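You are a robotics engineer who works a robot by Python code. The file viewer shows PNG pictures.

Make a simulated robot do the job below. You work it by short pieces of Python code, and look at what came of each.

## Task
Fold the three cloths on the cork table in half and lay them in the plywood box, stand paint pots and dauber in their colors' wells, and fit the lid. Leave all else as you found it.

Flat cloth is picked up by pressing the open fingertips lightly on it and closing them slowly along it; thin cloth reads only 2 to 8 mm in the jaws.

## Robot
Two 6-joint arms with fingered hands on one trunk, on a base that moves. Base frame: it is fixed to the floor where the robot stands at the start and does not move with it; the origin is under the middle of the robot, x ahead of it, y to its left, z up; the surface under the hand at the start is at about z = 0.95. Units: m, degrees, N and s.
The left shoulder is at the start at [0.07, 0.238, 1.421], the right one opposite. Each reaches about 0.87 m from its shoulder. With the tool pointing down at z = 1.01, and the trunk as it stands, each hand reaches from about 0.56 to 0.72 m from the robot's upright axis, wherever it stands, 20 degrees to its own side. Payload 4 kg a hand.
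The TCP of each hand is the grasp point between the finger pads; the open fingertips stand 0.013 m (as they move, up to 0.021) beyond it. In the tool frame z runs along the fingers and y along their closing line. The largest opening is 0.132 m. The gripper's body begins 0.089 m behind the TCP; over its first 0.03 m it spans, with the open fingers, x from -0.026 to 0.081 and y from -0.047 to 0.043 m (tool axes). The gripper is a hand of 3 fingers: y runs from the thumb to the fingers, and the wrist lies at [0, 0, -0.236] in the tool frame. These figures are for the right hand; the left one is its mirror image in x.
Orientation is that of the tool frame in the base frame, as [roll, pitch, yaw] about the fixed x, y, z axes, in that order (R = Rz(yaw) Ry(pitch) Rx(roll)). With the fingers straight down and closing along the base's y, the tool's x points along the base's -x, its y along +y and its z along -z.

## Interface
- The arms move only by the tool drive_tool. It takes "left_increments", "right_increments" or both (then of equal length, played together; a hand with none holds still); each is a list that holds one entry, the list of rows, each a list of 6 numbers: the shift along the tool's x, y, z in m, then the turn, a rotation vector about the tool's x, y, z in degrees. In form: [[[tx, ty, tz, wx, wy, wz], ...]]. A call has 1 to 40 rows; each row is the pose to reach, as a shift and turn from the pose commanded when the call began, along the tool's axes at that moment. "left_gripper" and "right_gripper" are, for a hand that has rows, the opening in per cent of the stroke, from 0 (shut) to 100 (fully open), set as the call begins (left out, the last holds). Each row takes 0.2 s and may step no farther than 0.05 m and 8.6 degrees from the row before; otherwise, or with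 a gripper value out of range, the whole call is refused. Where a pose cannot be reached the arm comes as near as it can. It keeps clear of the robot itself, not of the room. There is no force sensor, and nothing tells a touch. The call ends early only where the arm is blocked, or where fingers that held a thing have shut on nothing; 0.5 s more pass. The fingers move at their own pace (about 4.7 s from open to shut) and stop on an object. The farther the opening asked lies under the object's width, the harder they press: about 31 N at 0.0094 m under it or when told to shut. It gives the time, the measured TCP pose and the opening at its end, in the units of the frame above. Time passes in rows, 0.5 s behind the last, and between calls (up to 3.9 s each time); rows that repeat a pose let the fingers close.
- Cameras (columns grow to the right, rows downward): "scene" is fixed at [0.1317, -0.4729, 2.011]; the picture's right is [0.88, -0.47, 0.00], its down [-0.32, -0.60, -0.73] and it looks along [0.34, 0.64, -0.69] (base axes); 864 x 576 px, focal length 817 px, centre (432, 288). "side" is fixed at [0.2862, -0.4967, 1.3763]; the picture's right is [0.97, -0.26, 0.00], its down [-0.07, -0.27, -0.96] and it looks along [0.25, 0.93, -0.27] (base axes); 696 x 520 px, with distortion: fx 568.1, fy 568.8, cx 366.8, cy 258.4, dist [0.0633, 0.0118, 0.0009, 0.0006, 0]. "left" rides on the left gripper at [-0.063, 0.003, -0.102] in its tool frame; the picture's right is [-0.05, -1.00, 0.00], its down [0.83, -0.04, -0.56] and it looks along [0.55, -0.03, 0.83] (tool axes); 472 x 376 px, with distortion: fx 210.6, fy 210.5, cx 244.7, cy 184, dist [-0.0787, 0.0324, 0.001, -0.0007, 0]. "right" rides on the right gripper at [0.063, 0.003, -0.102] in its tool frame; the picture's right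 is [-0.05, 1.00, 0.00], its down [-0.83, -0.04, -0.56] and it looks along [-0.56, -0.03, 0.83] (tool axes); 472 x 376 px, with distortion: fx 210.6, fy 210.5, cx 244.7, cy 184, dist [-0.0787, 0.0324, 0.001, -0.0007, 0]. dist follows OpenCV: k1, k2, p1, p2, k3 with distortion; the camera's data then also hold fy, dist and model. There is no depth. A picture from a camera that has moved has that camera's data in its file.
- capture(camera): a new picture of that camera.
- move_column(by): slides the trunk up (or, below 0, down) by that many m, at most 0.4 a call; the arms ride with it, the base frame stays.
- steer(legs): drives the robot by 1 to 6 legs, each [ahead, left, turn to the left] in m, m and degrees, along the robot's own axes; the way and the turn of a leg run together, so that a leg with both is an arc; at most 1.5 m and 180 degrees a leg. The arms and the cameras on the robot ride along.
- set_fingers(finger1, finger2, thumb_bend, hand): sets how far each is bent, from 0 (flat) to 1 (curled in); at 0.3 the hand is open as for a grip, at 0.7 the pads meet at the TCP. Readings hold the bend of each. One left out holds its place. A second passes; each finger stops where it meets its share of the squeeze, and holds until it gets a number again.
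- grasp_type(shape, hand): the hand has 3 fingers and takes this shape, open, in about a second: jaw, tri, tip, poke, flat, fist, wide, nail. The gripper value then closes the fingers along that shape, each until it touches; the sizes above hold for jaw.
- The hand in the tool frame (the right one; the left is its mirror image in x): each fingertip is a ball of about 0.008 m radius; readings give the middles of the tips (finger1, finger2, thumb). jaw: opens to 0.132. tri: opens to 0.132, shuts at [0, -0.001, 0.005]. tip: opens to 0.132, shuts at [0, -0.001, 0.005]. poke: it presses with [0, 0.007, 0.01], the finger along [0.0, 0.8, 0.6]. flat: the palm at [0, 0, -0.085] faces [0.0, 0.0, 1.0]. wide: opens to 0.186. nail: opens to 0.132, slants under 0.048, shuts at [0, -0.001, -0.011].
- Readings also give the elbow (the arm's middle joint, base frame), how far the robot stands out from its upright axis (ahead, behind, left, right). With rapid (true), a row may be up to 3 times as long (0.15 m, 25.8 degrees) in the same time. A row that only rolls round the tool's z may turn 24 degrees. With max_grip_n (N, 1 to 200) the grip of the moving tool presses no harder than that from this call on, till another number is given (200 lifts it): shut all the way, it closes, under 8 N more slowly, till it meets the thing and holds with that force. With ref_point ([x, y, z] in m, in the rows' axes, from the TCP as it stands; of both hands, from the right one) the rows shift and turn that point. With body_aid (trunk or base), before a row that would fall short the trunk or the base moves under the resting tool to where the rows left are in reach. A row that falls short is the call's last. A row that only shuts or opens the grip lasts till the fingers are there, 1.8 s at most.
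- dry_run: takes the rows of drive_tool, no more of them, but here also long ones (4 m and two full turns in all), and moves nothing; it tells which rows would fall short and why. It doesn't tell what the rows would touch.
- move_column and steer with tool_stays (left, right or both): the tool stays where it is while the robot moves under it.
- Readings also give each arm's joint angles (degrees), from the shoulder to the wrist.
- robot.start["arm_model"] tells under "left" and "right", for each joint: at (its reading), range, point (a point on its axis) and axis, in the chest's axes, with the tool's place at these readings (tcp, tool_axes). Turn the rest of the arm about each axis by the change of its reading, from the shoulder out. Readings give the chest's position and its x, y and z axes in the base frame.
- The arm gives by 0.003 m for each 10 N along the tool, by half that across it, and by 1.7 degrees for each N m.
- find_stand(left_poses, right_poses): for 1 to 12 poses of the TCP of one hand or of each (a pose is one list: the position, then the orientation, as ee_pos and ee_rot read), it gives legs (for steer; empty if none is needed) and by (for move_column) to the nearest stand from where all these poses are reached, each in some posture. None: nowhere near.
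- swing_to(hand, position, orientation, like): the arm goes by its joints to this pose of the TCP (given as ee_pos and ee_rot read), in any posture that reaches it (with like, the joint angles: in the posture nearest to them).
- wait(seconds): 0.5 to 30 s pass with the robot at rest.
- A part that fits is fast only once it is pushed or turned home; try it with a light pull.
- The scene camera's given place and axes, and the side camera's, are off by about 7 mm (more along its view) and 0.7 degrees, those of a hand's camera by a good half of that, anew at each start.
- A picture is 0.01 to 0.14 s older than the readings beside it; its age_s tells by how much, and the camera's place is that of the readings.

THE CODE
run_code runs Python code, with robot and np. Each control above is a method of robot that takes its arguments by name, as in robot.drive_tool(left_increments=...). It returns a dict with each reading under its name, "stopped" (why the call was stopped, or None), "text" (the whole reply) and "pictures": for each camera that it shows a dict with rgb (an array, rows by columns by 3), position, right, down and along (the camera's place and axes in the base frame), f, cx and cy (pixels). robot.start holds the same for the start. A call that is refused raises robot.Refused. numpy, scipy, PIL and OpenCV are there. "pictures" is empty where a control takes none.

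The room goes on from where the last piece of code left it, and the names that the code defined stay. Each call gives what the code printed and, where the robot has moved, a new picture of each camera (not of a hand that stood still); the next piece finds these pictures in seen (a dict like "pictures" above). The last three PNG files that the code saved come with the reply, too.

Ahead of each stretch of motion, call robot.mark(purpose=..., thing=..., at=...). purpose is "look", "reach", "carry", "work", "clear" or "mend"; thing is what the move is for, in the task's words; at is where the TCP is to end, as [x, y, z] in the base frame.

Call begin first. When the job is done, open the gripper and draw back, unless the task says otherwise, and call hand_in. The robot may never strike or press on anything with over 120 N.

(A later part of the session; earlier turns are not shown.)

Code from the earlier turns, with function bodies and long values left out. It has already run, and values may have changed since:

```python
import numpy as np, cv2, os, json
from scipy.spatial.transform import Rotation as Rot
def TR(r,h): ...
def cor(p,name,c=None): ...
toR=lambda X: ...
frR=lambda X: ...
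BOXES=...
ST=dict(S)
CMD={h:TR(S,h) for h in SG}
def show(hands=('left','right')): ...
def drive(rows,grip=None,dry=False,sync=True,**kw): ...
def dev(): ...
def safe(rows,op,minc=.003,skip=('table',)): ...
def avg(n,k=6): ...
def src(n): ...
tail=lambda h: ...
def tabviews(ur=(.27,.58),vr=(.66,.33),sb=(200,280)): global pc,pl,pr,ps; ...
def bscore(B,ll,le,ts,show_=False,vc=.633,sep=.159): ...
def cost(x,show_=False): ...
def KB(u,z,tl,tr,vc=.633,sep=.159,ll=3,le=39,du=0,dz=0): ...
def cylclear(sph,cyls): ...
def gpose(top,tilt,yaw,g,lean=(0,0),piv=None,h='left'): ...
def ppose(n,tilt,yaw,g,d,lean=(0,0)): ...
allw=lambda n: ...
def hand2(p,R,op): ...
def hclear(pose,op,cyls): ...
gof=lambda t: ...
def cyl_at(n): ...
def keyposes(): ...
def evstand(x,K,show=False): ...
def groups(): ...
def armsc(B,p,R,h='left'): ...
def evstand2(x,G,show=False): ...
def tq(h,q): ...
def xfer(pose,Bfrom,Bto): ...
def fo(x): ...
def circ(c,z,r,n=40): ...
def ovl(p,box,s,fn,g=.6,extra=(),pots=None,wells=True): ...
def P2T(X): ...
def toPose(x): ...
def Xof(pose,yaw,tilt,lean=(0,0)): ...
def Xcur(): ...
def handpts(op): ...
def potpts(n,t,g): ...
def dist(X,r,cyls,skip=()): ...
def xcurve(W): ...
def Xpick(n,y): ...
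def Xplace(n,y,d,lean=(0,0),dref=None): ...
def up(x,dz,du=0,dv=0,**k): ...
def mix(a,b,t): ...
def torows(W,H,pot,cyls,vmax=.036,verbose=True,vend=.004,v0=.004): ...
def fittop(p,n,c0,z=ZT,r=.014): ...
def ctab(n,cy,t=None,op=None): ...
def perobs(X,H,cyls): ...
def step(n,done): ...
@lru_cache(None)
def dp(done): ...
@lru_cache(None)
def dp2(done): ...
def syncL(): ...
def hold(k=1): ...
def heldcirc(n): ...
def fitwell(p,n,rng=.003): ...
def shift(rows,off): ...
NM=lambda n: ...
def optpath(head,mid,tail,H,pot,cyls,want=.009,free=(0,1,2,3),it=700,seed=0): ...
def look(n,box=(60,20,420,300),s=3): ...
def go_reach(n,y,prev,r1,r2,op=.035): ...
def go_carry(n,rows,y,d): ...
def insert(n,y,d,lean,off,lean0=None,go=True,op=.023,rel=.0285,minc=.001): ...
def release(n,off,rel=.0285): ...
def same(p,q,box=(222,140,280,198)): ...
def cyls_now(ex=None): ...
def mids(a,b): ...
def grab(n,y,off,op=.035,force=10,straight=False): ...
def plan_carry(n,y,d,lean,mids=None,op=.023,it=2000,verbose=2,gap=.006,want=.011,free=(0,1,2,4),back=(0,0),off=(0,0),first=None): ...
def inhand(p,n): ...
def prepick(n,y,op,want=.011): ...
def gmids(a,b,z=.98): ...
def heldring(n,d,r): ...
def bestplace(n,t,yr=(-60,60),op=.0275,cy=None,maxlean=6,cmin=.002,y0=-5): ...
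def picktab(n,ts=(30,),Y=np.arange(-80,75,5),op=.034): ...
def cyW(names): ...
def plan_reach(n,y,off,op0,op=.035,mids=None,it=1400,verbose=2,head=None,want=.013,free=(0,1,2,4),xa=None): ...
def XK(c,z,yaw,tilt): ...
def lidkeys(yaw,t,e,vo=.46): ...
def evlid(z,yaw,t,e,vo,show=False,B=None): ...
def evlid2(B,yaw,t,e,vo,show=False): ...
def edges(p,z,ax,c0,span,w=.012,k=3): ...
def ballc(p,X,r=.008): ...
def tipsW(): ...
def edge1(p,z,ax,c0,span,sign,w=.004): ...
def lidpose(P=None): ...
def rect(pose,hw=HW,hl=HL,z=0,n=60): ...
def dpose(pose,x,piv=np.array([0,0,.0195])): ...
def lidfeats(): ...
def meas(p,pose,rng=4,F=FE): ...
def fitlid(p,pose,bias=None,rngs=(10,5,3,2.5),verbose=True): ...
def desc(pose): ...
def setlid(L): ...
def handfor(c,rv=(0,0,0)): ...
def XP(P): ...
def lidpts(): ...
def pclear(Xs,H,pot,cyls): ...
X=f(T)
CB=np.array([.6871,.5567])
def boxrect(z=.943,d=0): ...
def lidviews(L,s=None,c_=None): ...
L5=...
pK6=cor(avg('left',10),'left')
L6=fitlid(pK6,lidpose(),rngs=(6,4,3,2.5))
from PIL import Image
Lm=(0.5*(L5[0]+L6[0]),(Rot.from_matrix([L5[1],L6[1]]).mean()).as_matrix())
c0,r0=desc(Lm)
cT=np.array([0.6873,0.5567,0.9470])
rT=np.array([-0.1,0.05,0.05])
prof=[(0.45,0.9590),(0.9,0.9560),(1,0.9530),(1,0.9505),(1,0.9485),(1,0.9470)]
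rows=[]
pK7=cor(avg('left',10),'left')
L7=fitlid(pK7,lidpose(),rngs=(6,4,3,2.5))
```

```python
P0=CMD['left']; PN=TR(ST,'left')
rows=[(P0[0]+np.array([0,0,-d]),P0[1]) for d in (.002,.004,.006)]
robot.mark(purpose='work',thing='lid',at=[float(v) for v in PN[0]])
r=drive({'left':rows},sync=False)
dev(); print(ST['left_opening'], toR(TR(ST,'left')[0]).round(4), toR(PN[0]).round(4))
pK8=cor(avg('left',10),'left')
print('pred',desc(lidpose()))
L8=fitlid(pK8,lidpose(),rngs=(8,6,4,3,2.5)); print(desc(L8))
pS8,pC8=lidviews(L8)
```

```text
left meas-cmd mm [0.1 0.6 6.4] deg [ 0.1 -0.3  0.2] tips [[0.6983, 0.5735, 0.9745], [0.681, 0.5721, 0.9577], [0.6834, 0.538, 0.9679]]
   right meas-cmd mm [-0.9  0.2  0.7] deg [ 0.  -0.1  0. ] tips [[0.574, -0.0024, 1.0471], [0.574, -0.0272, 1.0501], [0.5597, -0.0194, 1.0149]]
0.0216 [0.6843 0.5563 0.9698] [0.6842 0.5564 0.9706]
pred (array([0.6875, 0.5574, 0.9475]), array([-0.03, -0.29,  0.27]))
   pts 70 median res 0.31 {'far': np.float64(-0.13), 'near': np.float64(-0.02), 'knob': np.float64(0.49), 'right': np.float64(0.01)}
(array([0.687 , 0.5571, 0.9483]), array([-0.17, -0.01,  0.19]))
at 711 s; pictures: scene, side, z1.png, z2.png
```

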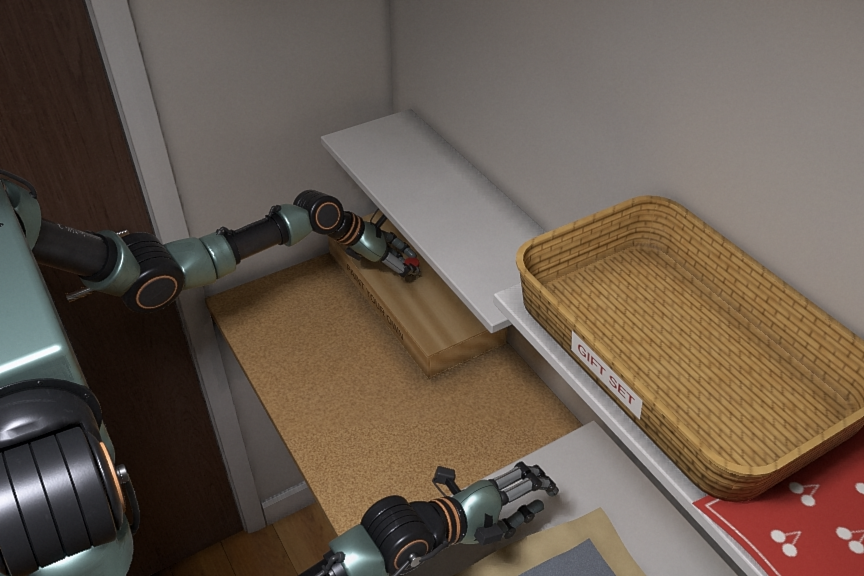

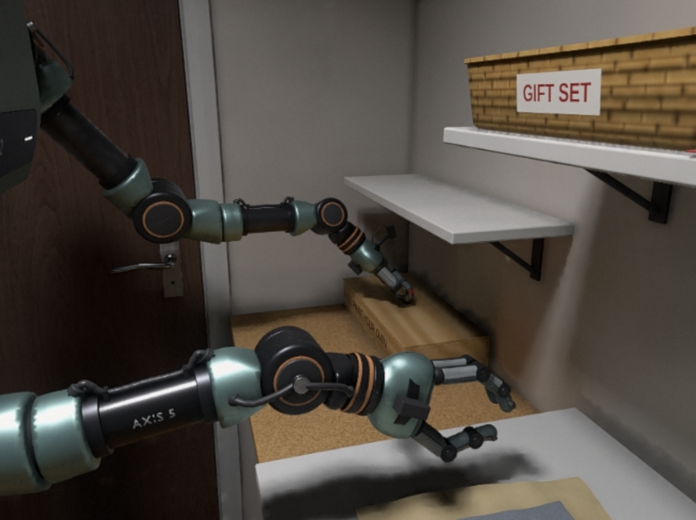

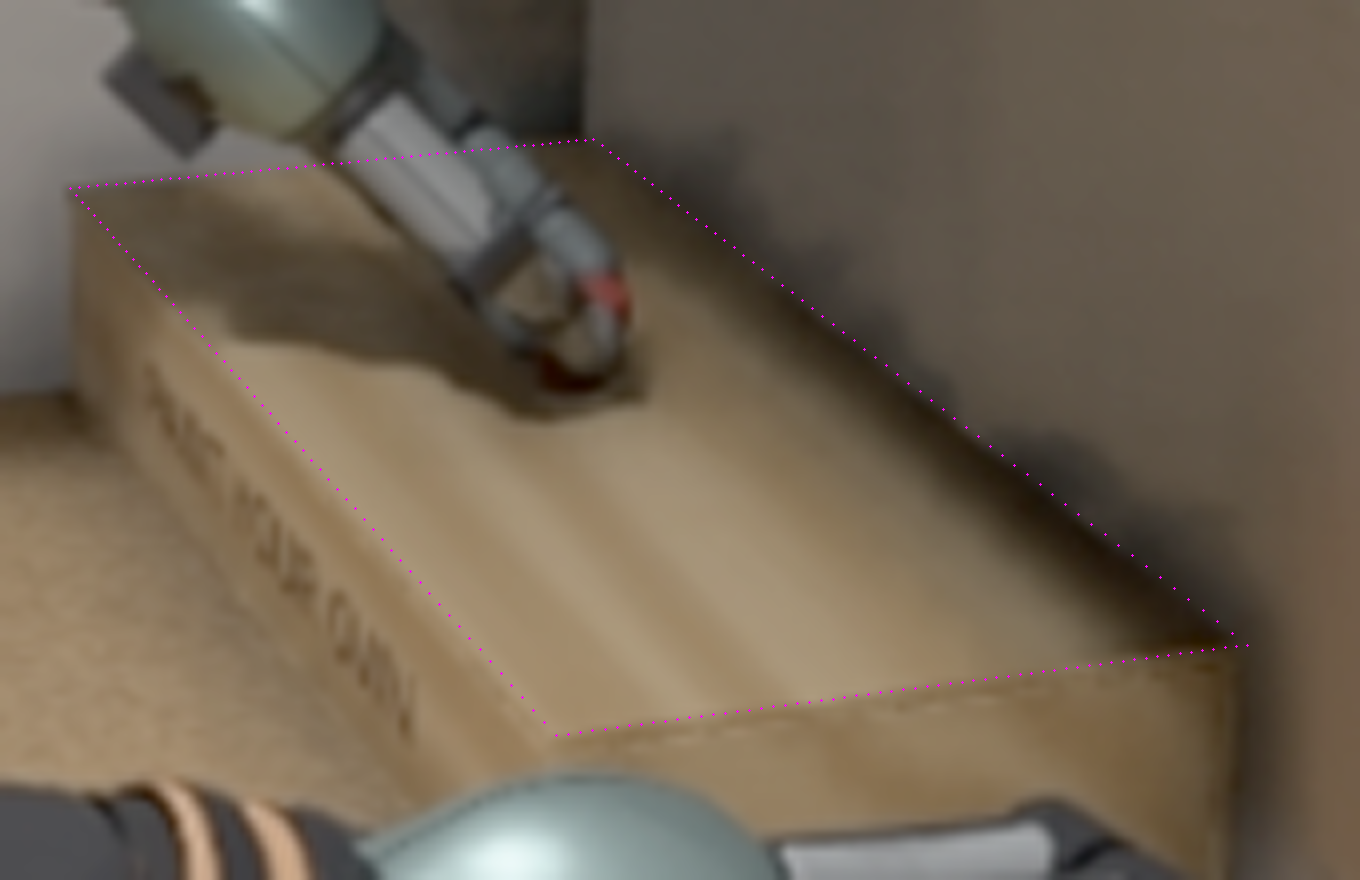

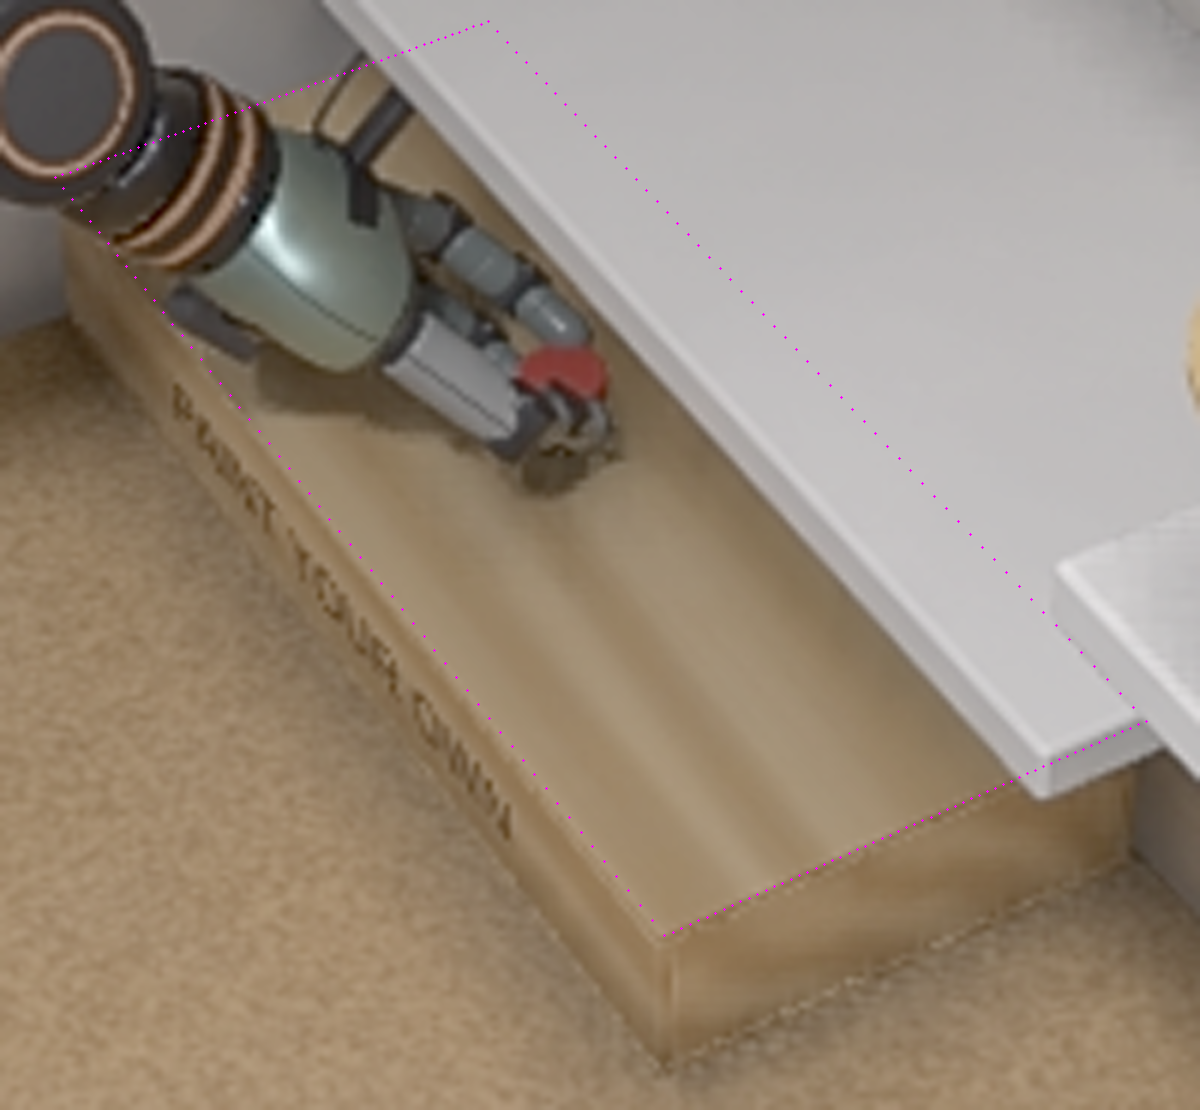

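```python
rows=[(P0[0]+np.array([0,0,d]),P0[1]) for d in (-.0025,.001,.0035)]
robot.mark(purpose='work',thing='lid',at=[float(v) for v in rows[-1][0]])
r=drive({'left':rows},sync=False)
dev(); print(ST['left_opening'], toR(TR(ST,'left')[0]).round(4), toR(PN[0]).round(4))
pK9=cor(avg('left',10),'left')
print('pred',desc(lidpose()))
L9=fitlid(pK9,lidpose(),rngs=(8,6,4,3,2.5)); print(desc(L9))
pS9,pC9=lidviews(L9)
```

```text
left meas-cmd mm [ 0.5  0.5 -0.1] deg [0.  0.2 0.2] tips [[0.6995, 0.5734, 0.9762], [0.6813, 0.572, 0.9607], [0.6838, 0.5379, 0.9709]]
   right meas-cmd mm [0.1 0.9 0.3] deg [-0.1 -0.  -0. ] tips [[0.575, -0.0017, 1.0467], [0.575, -0.0265, 1.0497], [0.5607, -0.0188, 1.0145]]
0.0213 [0.6847 0.5562 0.9728] [0.6842 0.5564 0.9706]
pred (array([0.6877, 0.5573, 0.9504]), array([-0.05,  0.22,  0.3 ]))
   pts 71 median res 0.18 {'far': np.float64(-0.13), 'near': np.float64(-0.04), 'knob': np.float64(0.47), 'right': np.float64(0.04)}
(array([0.6878, 0.5576, 0.9508]), array([0.45, 0.15, 0.15]))
at 712 s; pictures: scene, left, side, z1.png, z2.png
```

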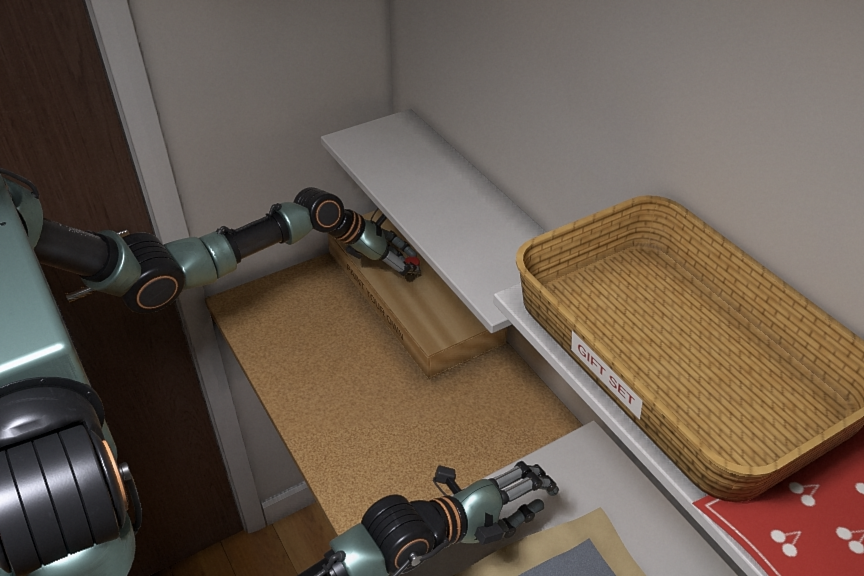

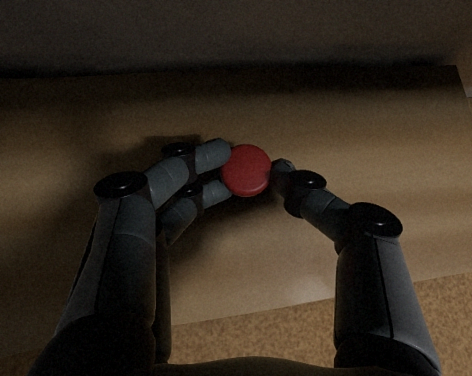

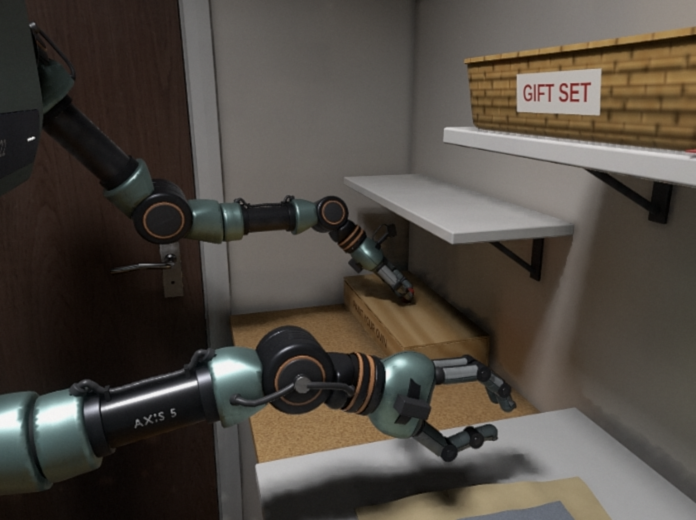

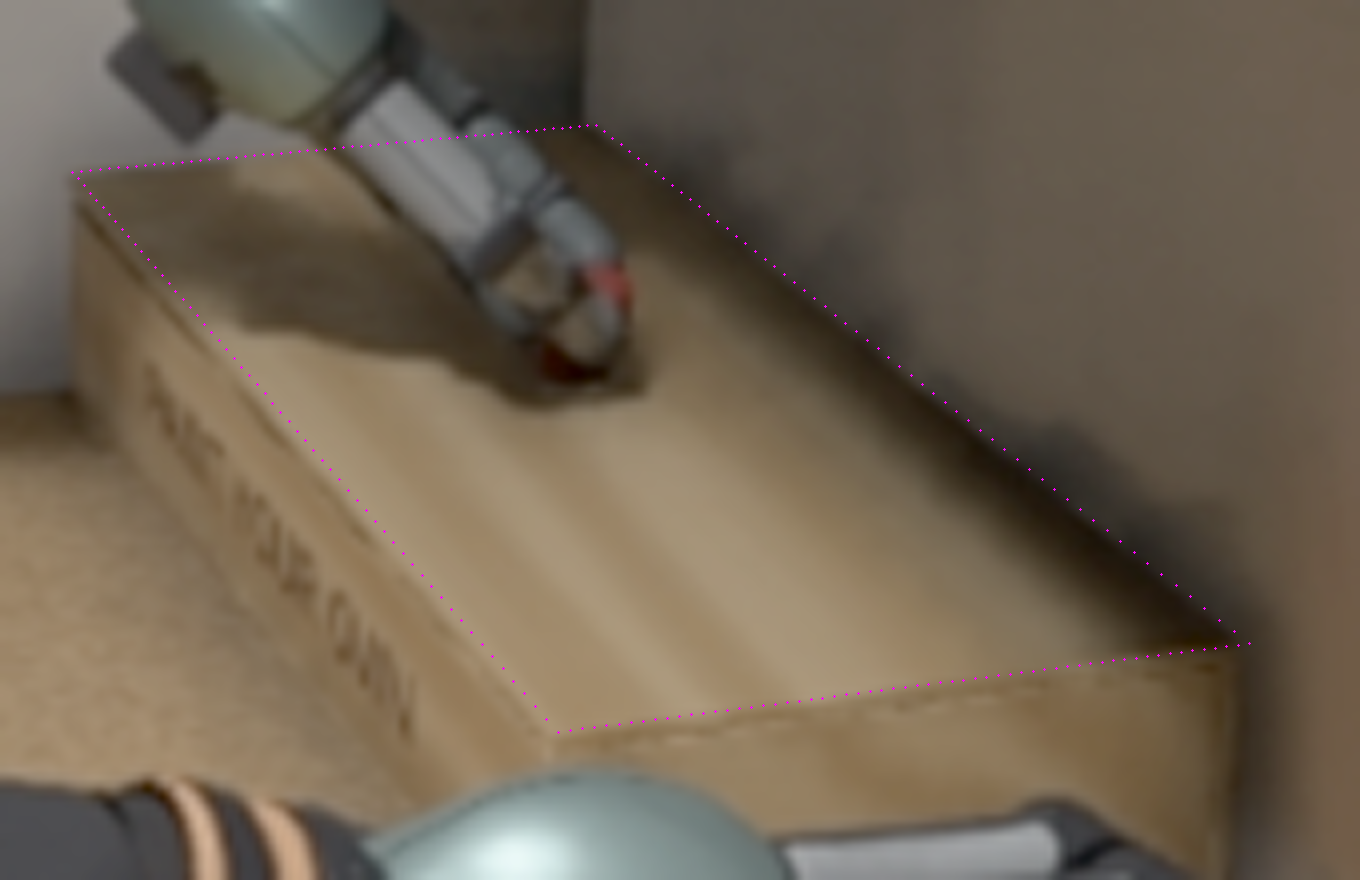

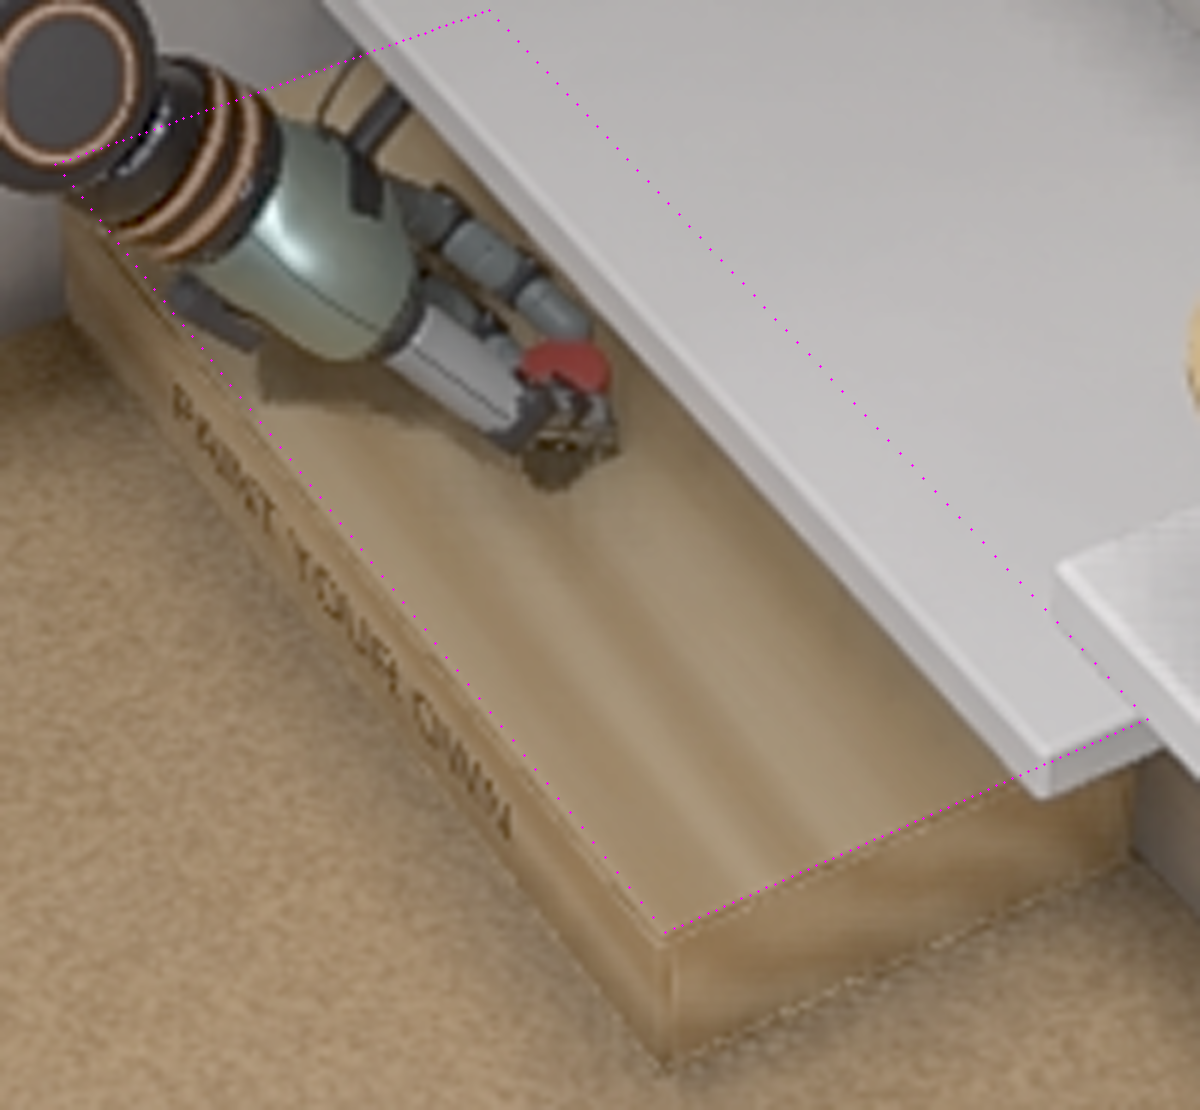

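```python
setlid(L9); syncL()
c0,r0=desc(L9)
cT=np.array([0.6872,0.5569,0.966]); rT=np.array([-0.2,0.05,0.12])
rows=[]
for s,z in [(0.3,0.9540),(0.7,0.9595),(1,0.9640),(1,0.9660)]:
    c=c0+(cT-c0)*s; c[2]=z
    rows.append(handfor(c,r0+(rT-r0)*s))
lz=BOXES.pop('lidzone',None)
try: print(safe({'left':rows},0.0216,-1))
except Exception as e: print('safe',e)
X=np.array([XP(p) for p in rows]); print(pclear(X,handpts(0.0216),None,[]))
if lz is not None: BOXES['lidzone']=lz
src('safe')
```

```text
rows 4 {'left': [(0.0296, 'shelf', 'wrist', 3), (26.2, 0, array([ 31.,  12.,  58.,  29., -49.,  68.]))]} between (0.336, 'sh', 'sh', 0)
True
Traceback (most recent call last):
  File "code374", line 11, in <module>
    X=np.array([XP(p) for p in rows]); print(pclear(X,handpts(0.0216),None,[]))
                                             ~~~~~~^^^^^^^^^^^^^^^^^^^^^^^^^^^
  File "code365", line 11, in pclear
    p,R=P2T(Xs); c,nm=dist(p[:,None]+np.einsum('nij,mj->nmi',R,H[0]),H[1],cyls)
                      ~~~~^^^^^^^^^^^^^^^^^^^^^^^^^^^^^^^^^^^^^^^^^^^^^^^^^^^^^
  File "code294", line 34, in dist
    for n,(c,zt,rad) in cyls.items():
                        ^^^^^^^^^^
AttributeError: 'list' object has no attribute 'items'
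at 712 s; pictures: scene, side
```

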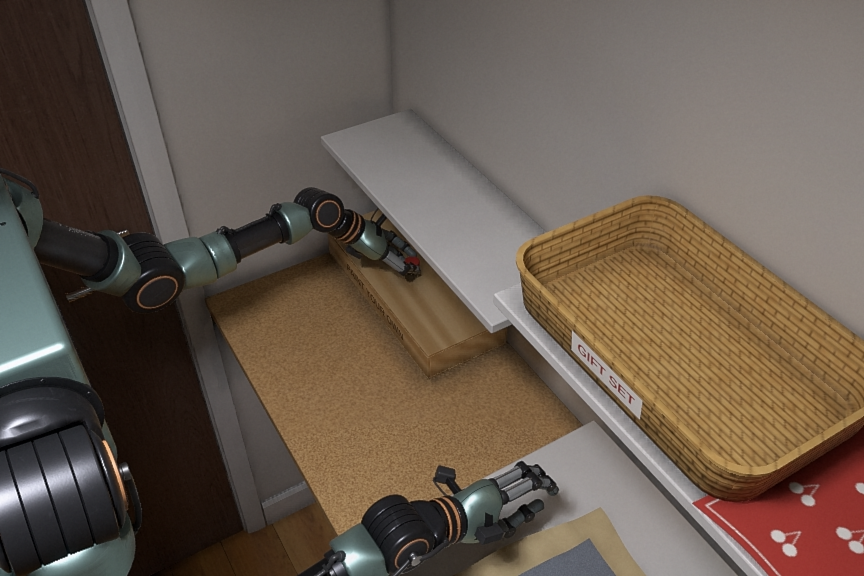

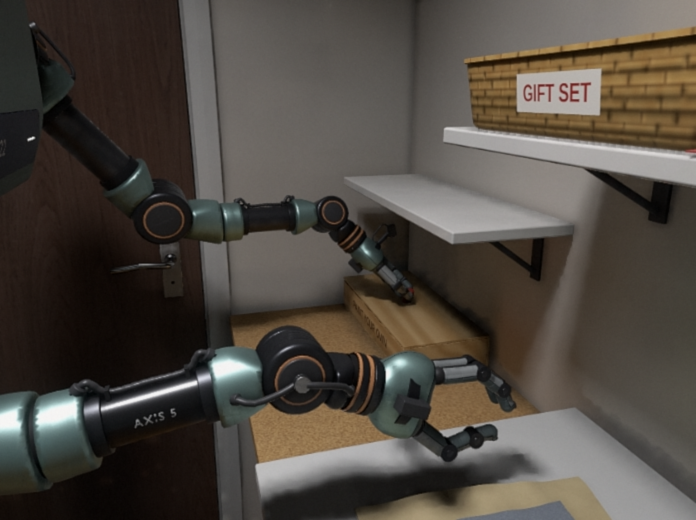

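```python
print(pclear(X,handpts(0.0216),None,{}))
robot.mark(purpose='work',thing='lid',at=[float(v) for v in rows[-1][0]])
r=drive({'left':rows},sync=False)
dev(); print(ST['left_opening'])
pK10=cor(avg('left',10),'left')
print('pred',desc(lidpose()))
L10=fitlid(pK10,lidpose(),rngs=(10,6,4,3,2.5)); print(desc(L10))
pS10,pC10=lidviews(L10)
```

```text
(array([0.0234, 0.0215, 0.0202, 0.0196]), ['shelf', 'shelf', 'shelf', 'shelf'])
   left meas-cmd mm [-0.7 -1.  -0.7] deg [-0.1  0.1 -0. ] tips [[0.6983, 0.572, 0.9905], [0.6801, 0.5704, 0.975], [0.6825, 0.5364, 0.9856]]
   right meas-cmd mm [0.1 0.9 0.3] deg [-0.1 -0.  -0. ] tips [[0.575, -0.0017, 1.0467], [0.575, -0.0265, 1.0497], [0.5607, -0.0188, 1.0145]]
0.0213
pred (array([0.6865, 0.5558, 0.9653]), array([-0.35,  0.12,  0.08]))
   pts 70 median res 0.26 {'far': np.float64(-0.19), 'near': np.float64(-0.03), 'knob': np.float64(0.53), 'right': np.float64(-0.01)}
(array([0.6864, 0.5559, 0.9652]), array([-0.21,  0.5 ,  0.22]))
at 714 s; pictures: scene, left, side, z1.png, z2.png
```

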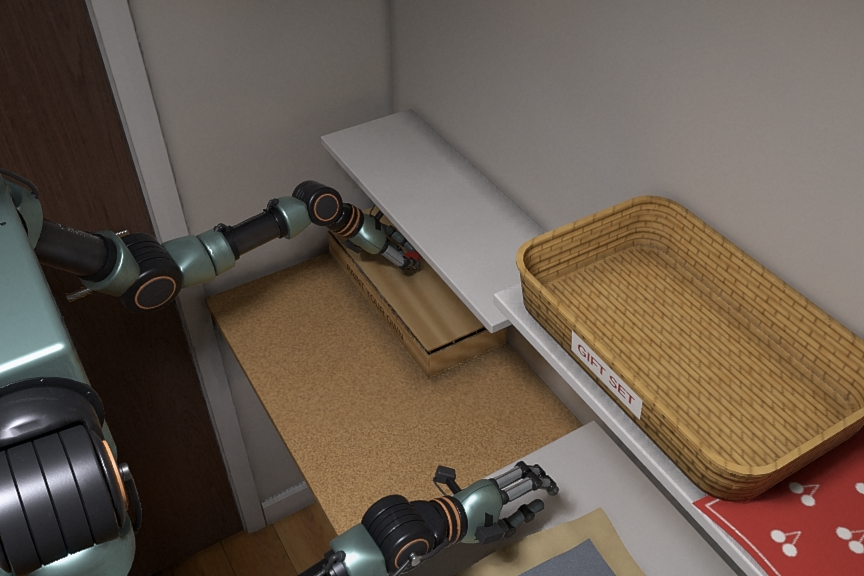

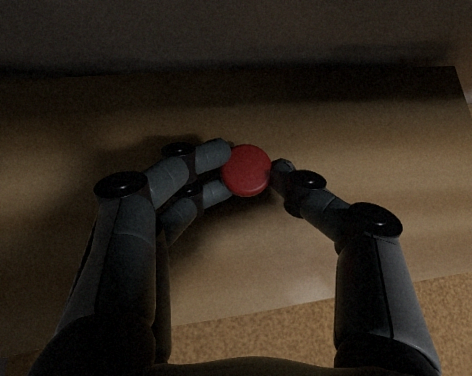

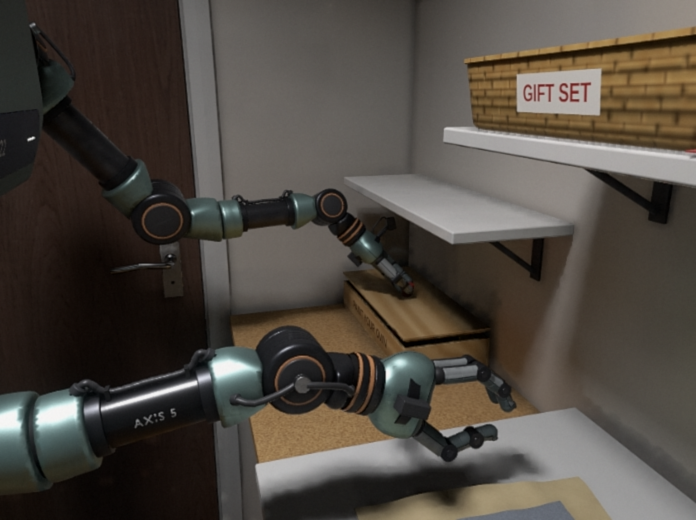

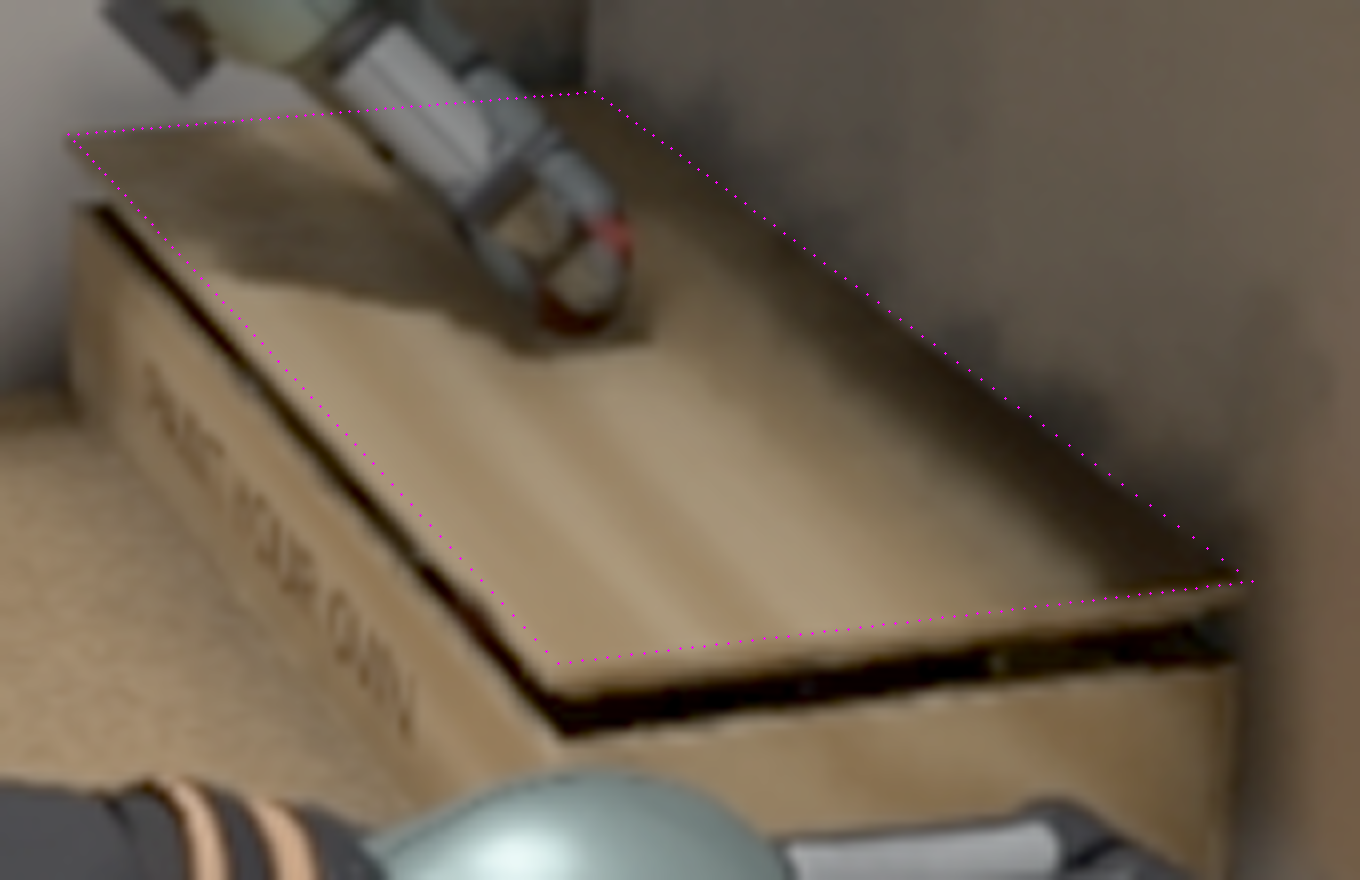

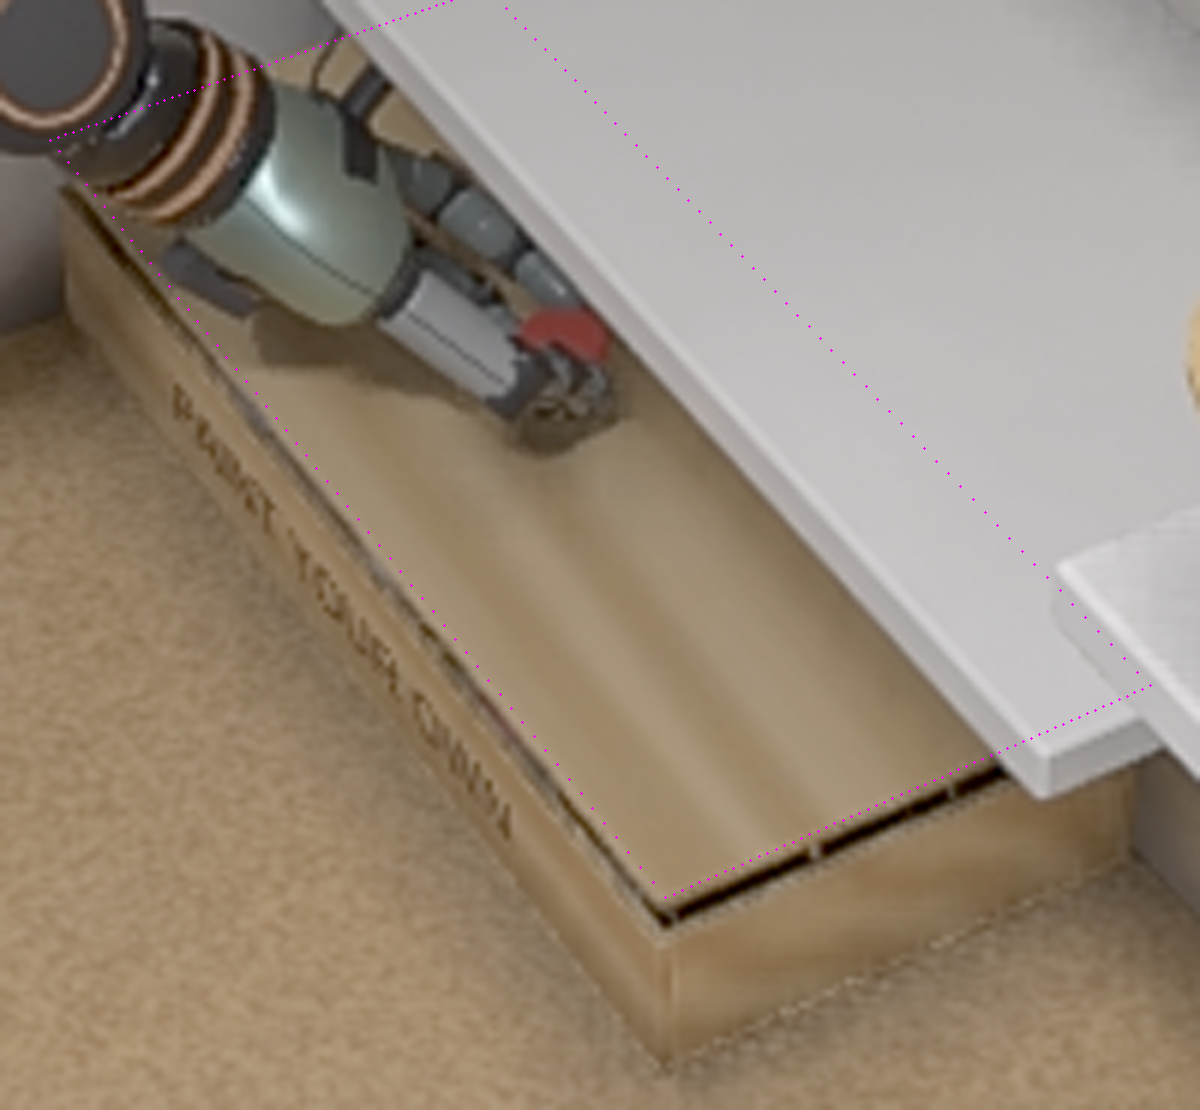

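```python
setlid(L10); syncL()
c0,r0=desc(L10)
cT=np.array([0.6870,0.5558,0.9484]); rT=np.array([-0.2,0.15,0.12])
rows=[]
for s,z in [(0.5,0.9620),(1,0.9570),(1,0.9530),(1,0.9500),(1,0.9472),(1,0.9435),(1,0.9400),(1,0.9368)]:
    c=c0+(cT-c0)*s; c[2]=z
    rows.append(handfor(c,r0+(rT-r0)*s))
PS=handfor(cT,rT)
robot.mark(purpose='work',thing='lid',at=[float(v) for v in PS[0]])
r=drive({'left':rows},sync=False)
dev(); print(ST['left_opening'],toR(TR(ST,'left')[0]).round(4),toR(PS[0]).round(4))
pK11=cor(avg('left',10),'left')
print('pred',desc(lidpose()))
L11=fitlid(pK11,lidpose(),rngs=(10,8,6,4,3,2.5)); print(desc(L11))
pS11,pC11=lidviews(L11)
```

```text
left meas-cmd mm [ 0.9  0.4 13. ] deg [ 0.1 -1.2  0.2] tips [[0.6987, 0.5719, 0.9768], [0.6817, 0.5708, 0.9596], [0.6839, 0.5368, 0.9702]]
   right meas-cmd mm [-2.  -0.4  1.1] deg [ 0.  -0.1  0. ] tips [[0.5728, -0.003, 1.0475], [0.5728, -0.0279, 1.0505], [0.5586, -0.02, 1.0153]]
0.0213 [0.6847 0.5551 0.9719] [0.6839 0.5547 0.9705]
pred (array([0.6883, 0.5563, 0.9499]), array([-0.08, -1.02,  0.3 ]))
   pts 68 median res 0.33 {'far': np.float64(-0.39), 'near': np.float64(0.3), 'knob': np.float64(0.71), 'right': np.float64(-0.09)}
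(array([0.6875, 0.5558, 0.9514]), array([-1.08,  0.11,  0.03]))
at 716 s; pictures: scene, left, side, z1.png, z2.png
```

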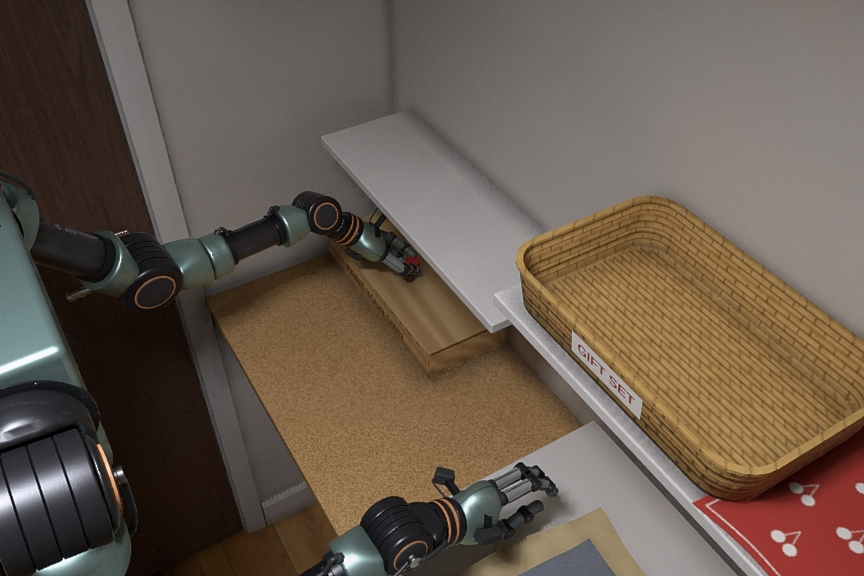

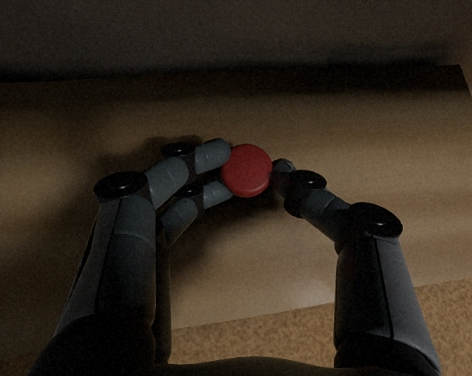

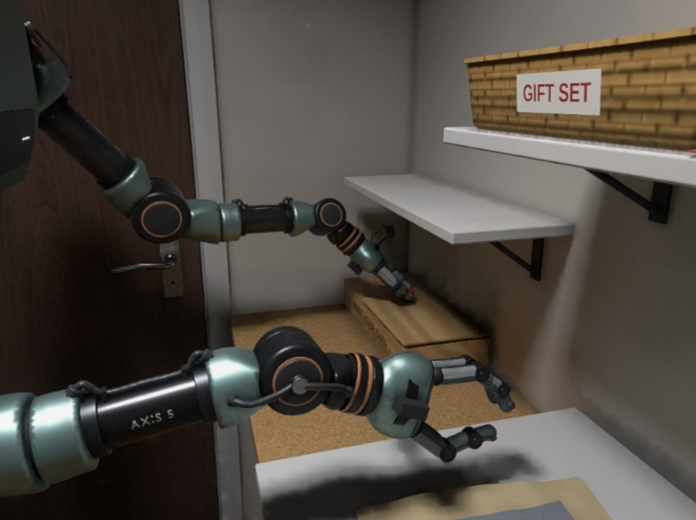

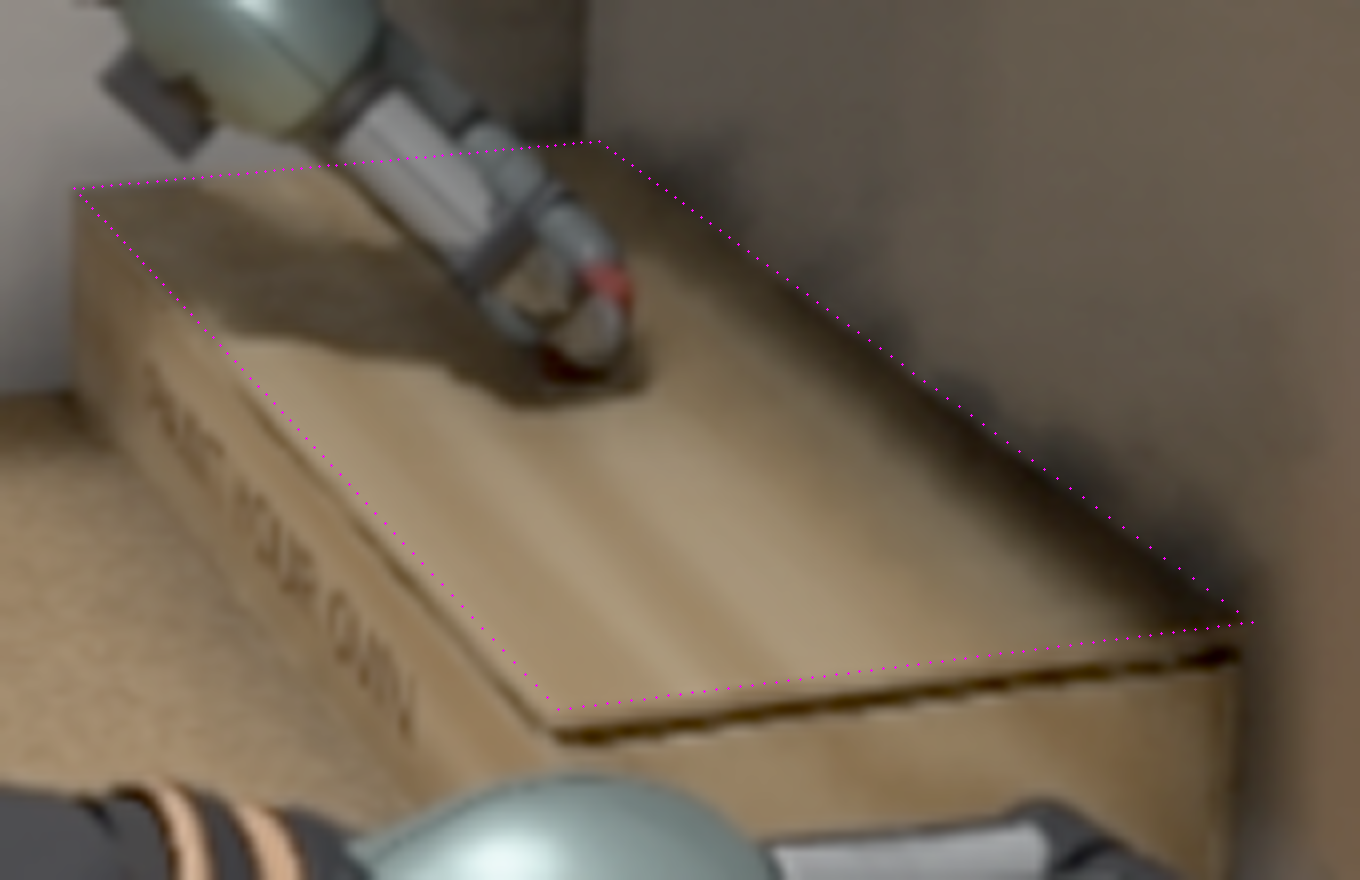

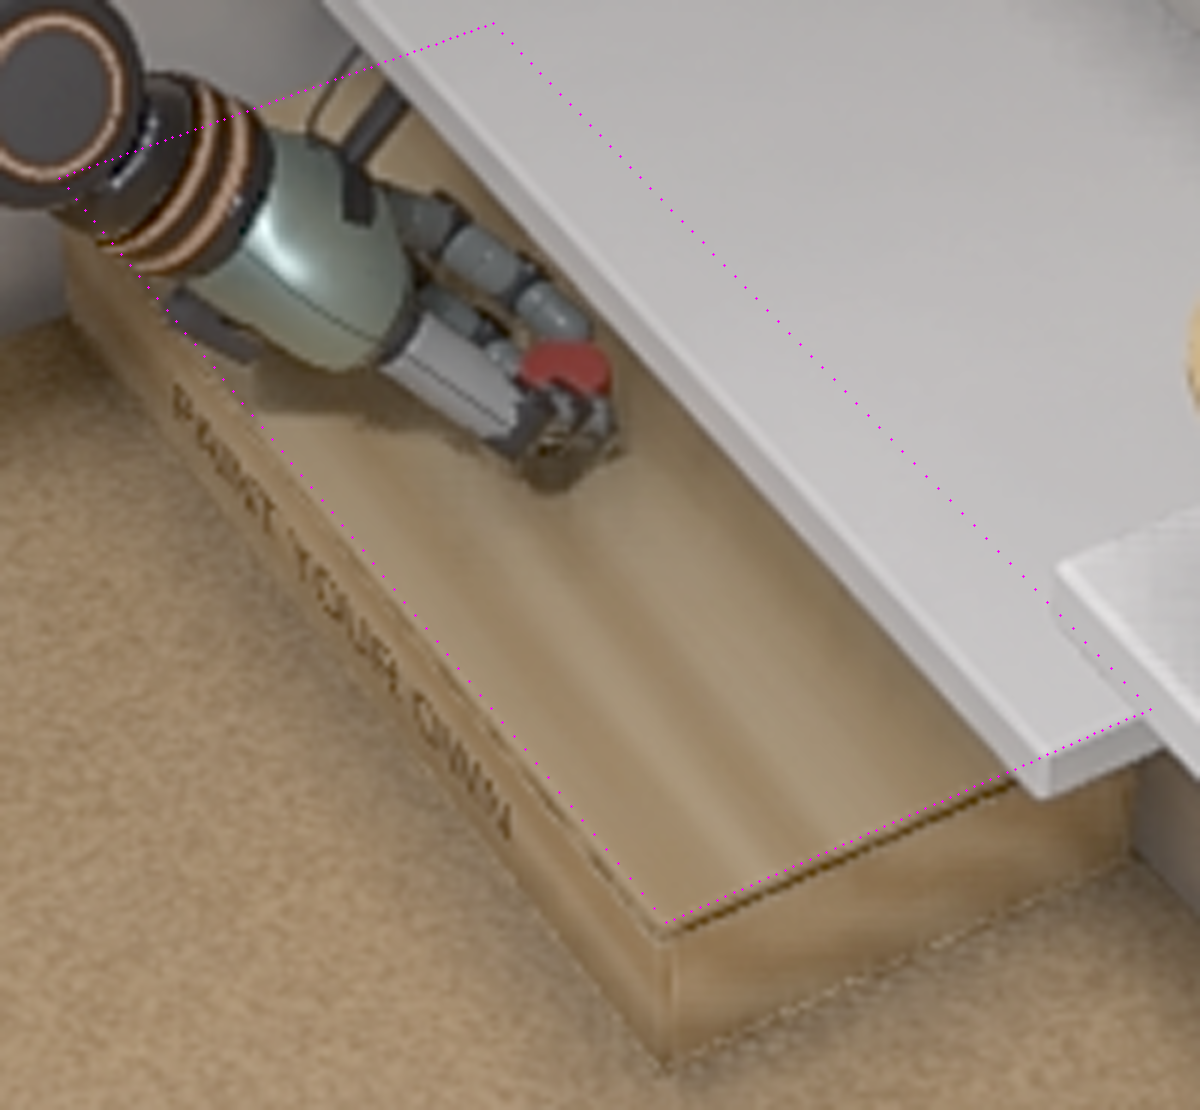

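```python
def off(P,du=0,dv=0,dz=0): return (P[0]+frR(np.array([du,dv,dz],float)),P[1])
rows=[off(PS,0,0,-.005),off(PS,0,0,.001),off(PS,0,.0003,.0032),off(PS,.0001,.0014,.0032),off(PS,.0002,.0021,.0028),off(PS,.0002,.0021,.001),off(PS,.0002,.0020,-.001)]
robot.mark(purpose='mend',thing='lid',at=[float(v) for v in off(PS,.0002,.002,0)[0]])
r=drive({'left':rows},sync=False)
dev(); print(ST['left_opening'],toR(TR(ST,'left')[0]).round(4),toR(PS[0]).round(4))
pK12=cor(avg('left',10),'left')
print('pred',desc(lidpose()))
L12=fitlid(pK12,lidpose(),rngs=(10,8,6,4,3,2.5)); print(desc(L12))
pS12,pC12=lidviews(L12)
```

```text
left meas-cmd mm [0.4 0.5 0.5] deg [ 0.  -0.2  0.1] tips [[0.6985, 0.574, 0.9746], [0.6818, 0.5733, 0.9571], [0.6841, 0.5379, 0.9687]]
   right meas-cmd mm [-0.1  0.8  0.5] deg [-0.1 -0.  -0. ] tips [[0.5748, -0.0018, 1.0469], [0.5748, -0.0266, 1.0499], [0.5605, -0.0189, 1.0147]]
0.02 [0.6844 0.5572 0.97  ] [0.6839 0.5547 0.9705]
pred (array([0.6876, 0.5583, 0.9479]), array([-0.19, -0.  ,  0.19]))
   pts 71 median res 0.3 {'far': np.float64(-0.17), 'near': np.float64(-0.02), 'knob': np.float64(0.53), 'right': np.float64(0.14)}
(array([0.6875, 0.5578, 0.9485]), array([-0.26,  0.26,  0.2 ]))
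at 718 s; pictures: scene, side, z1.png, z2.png
```

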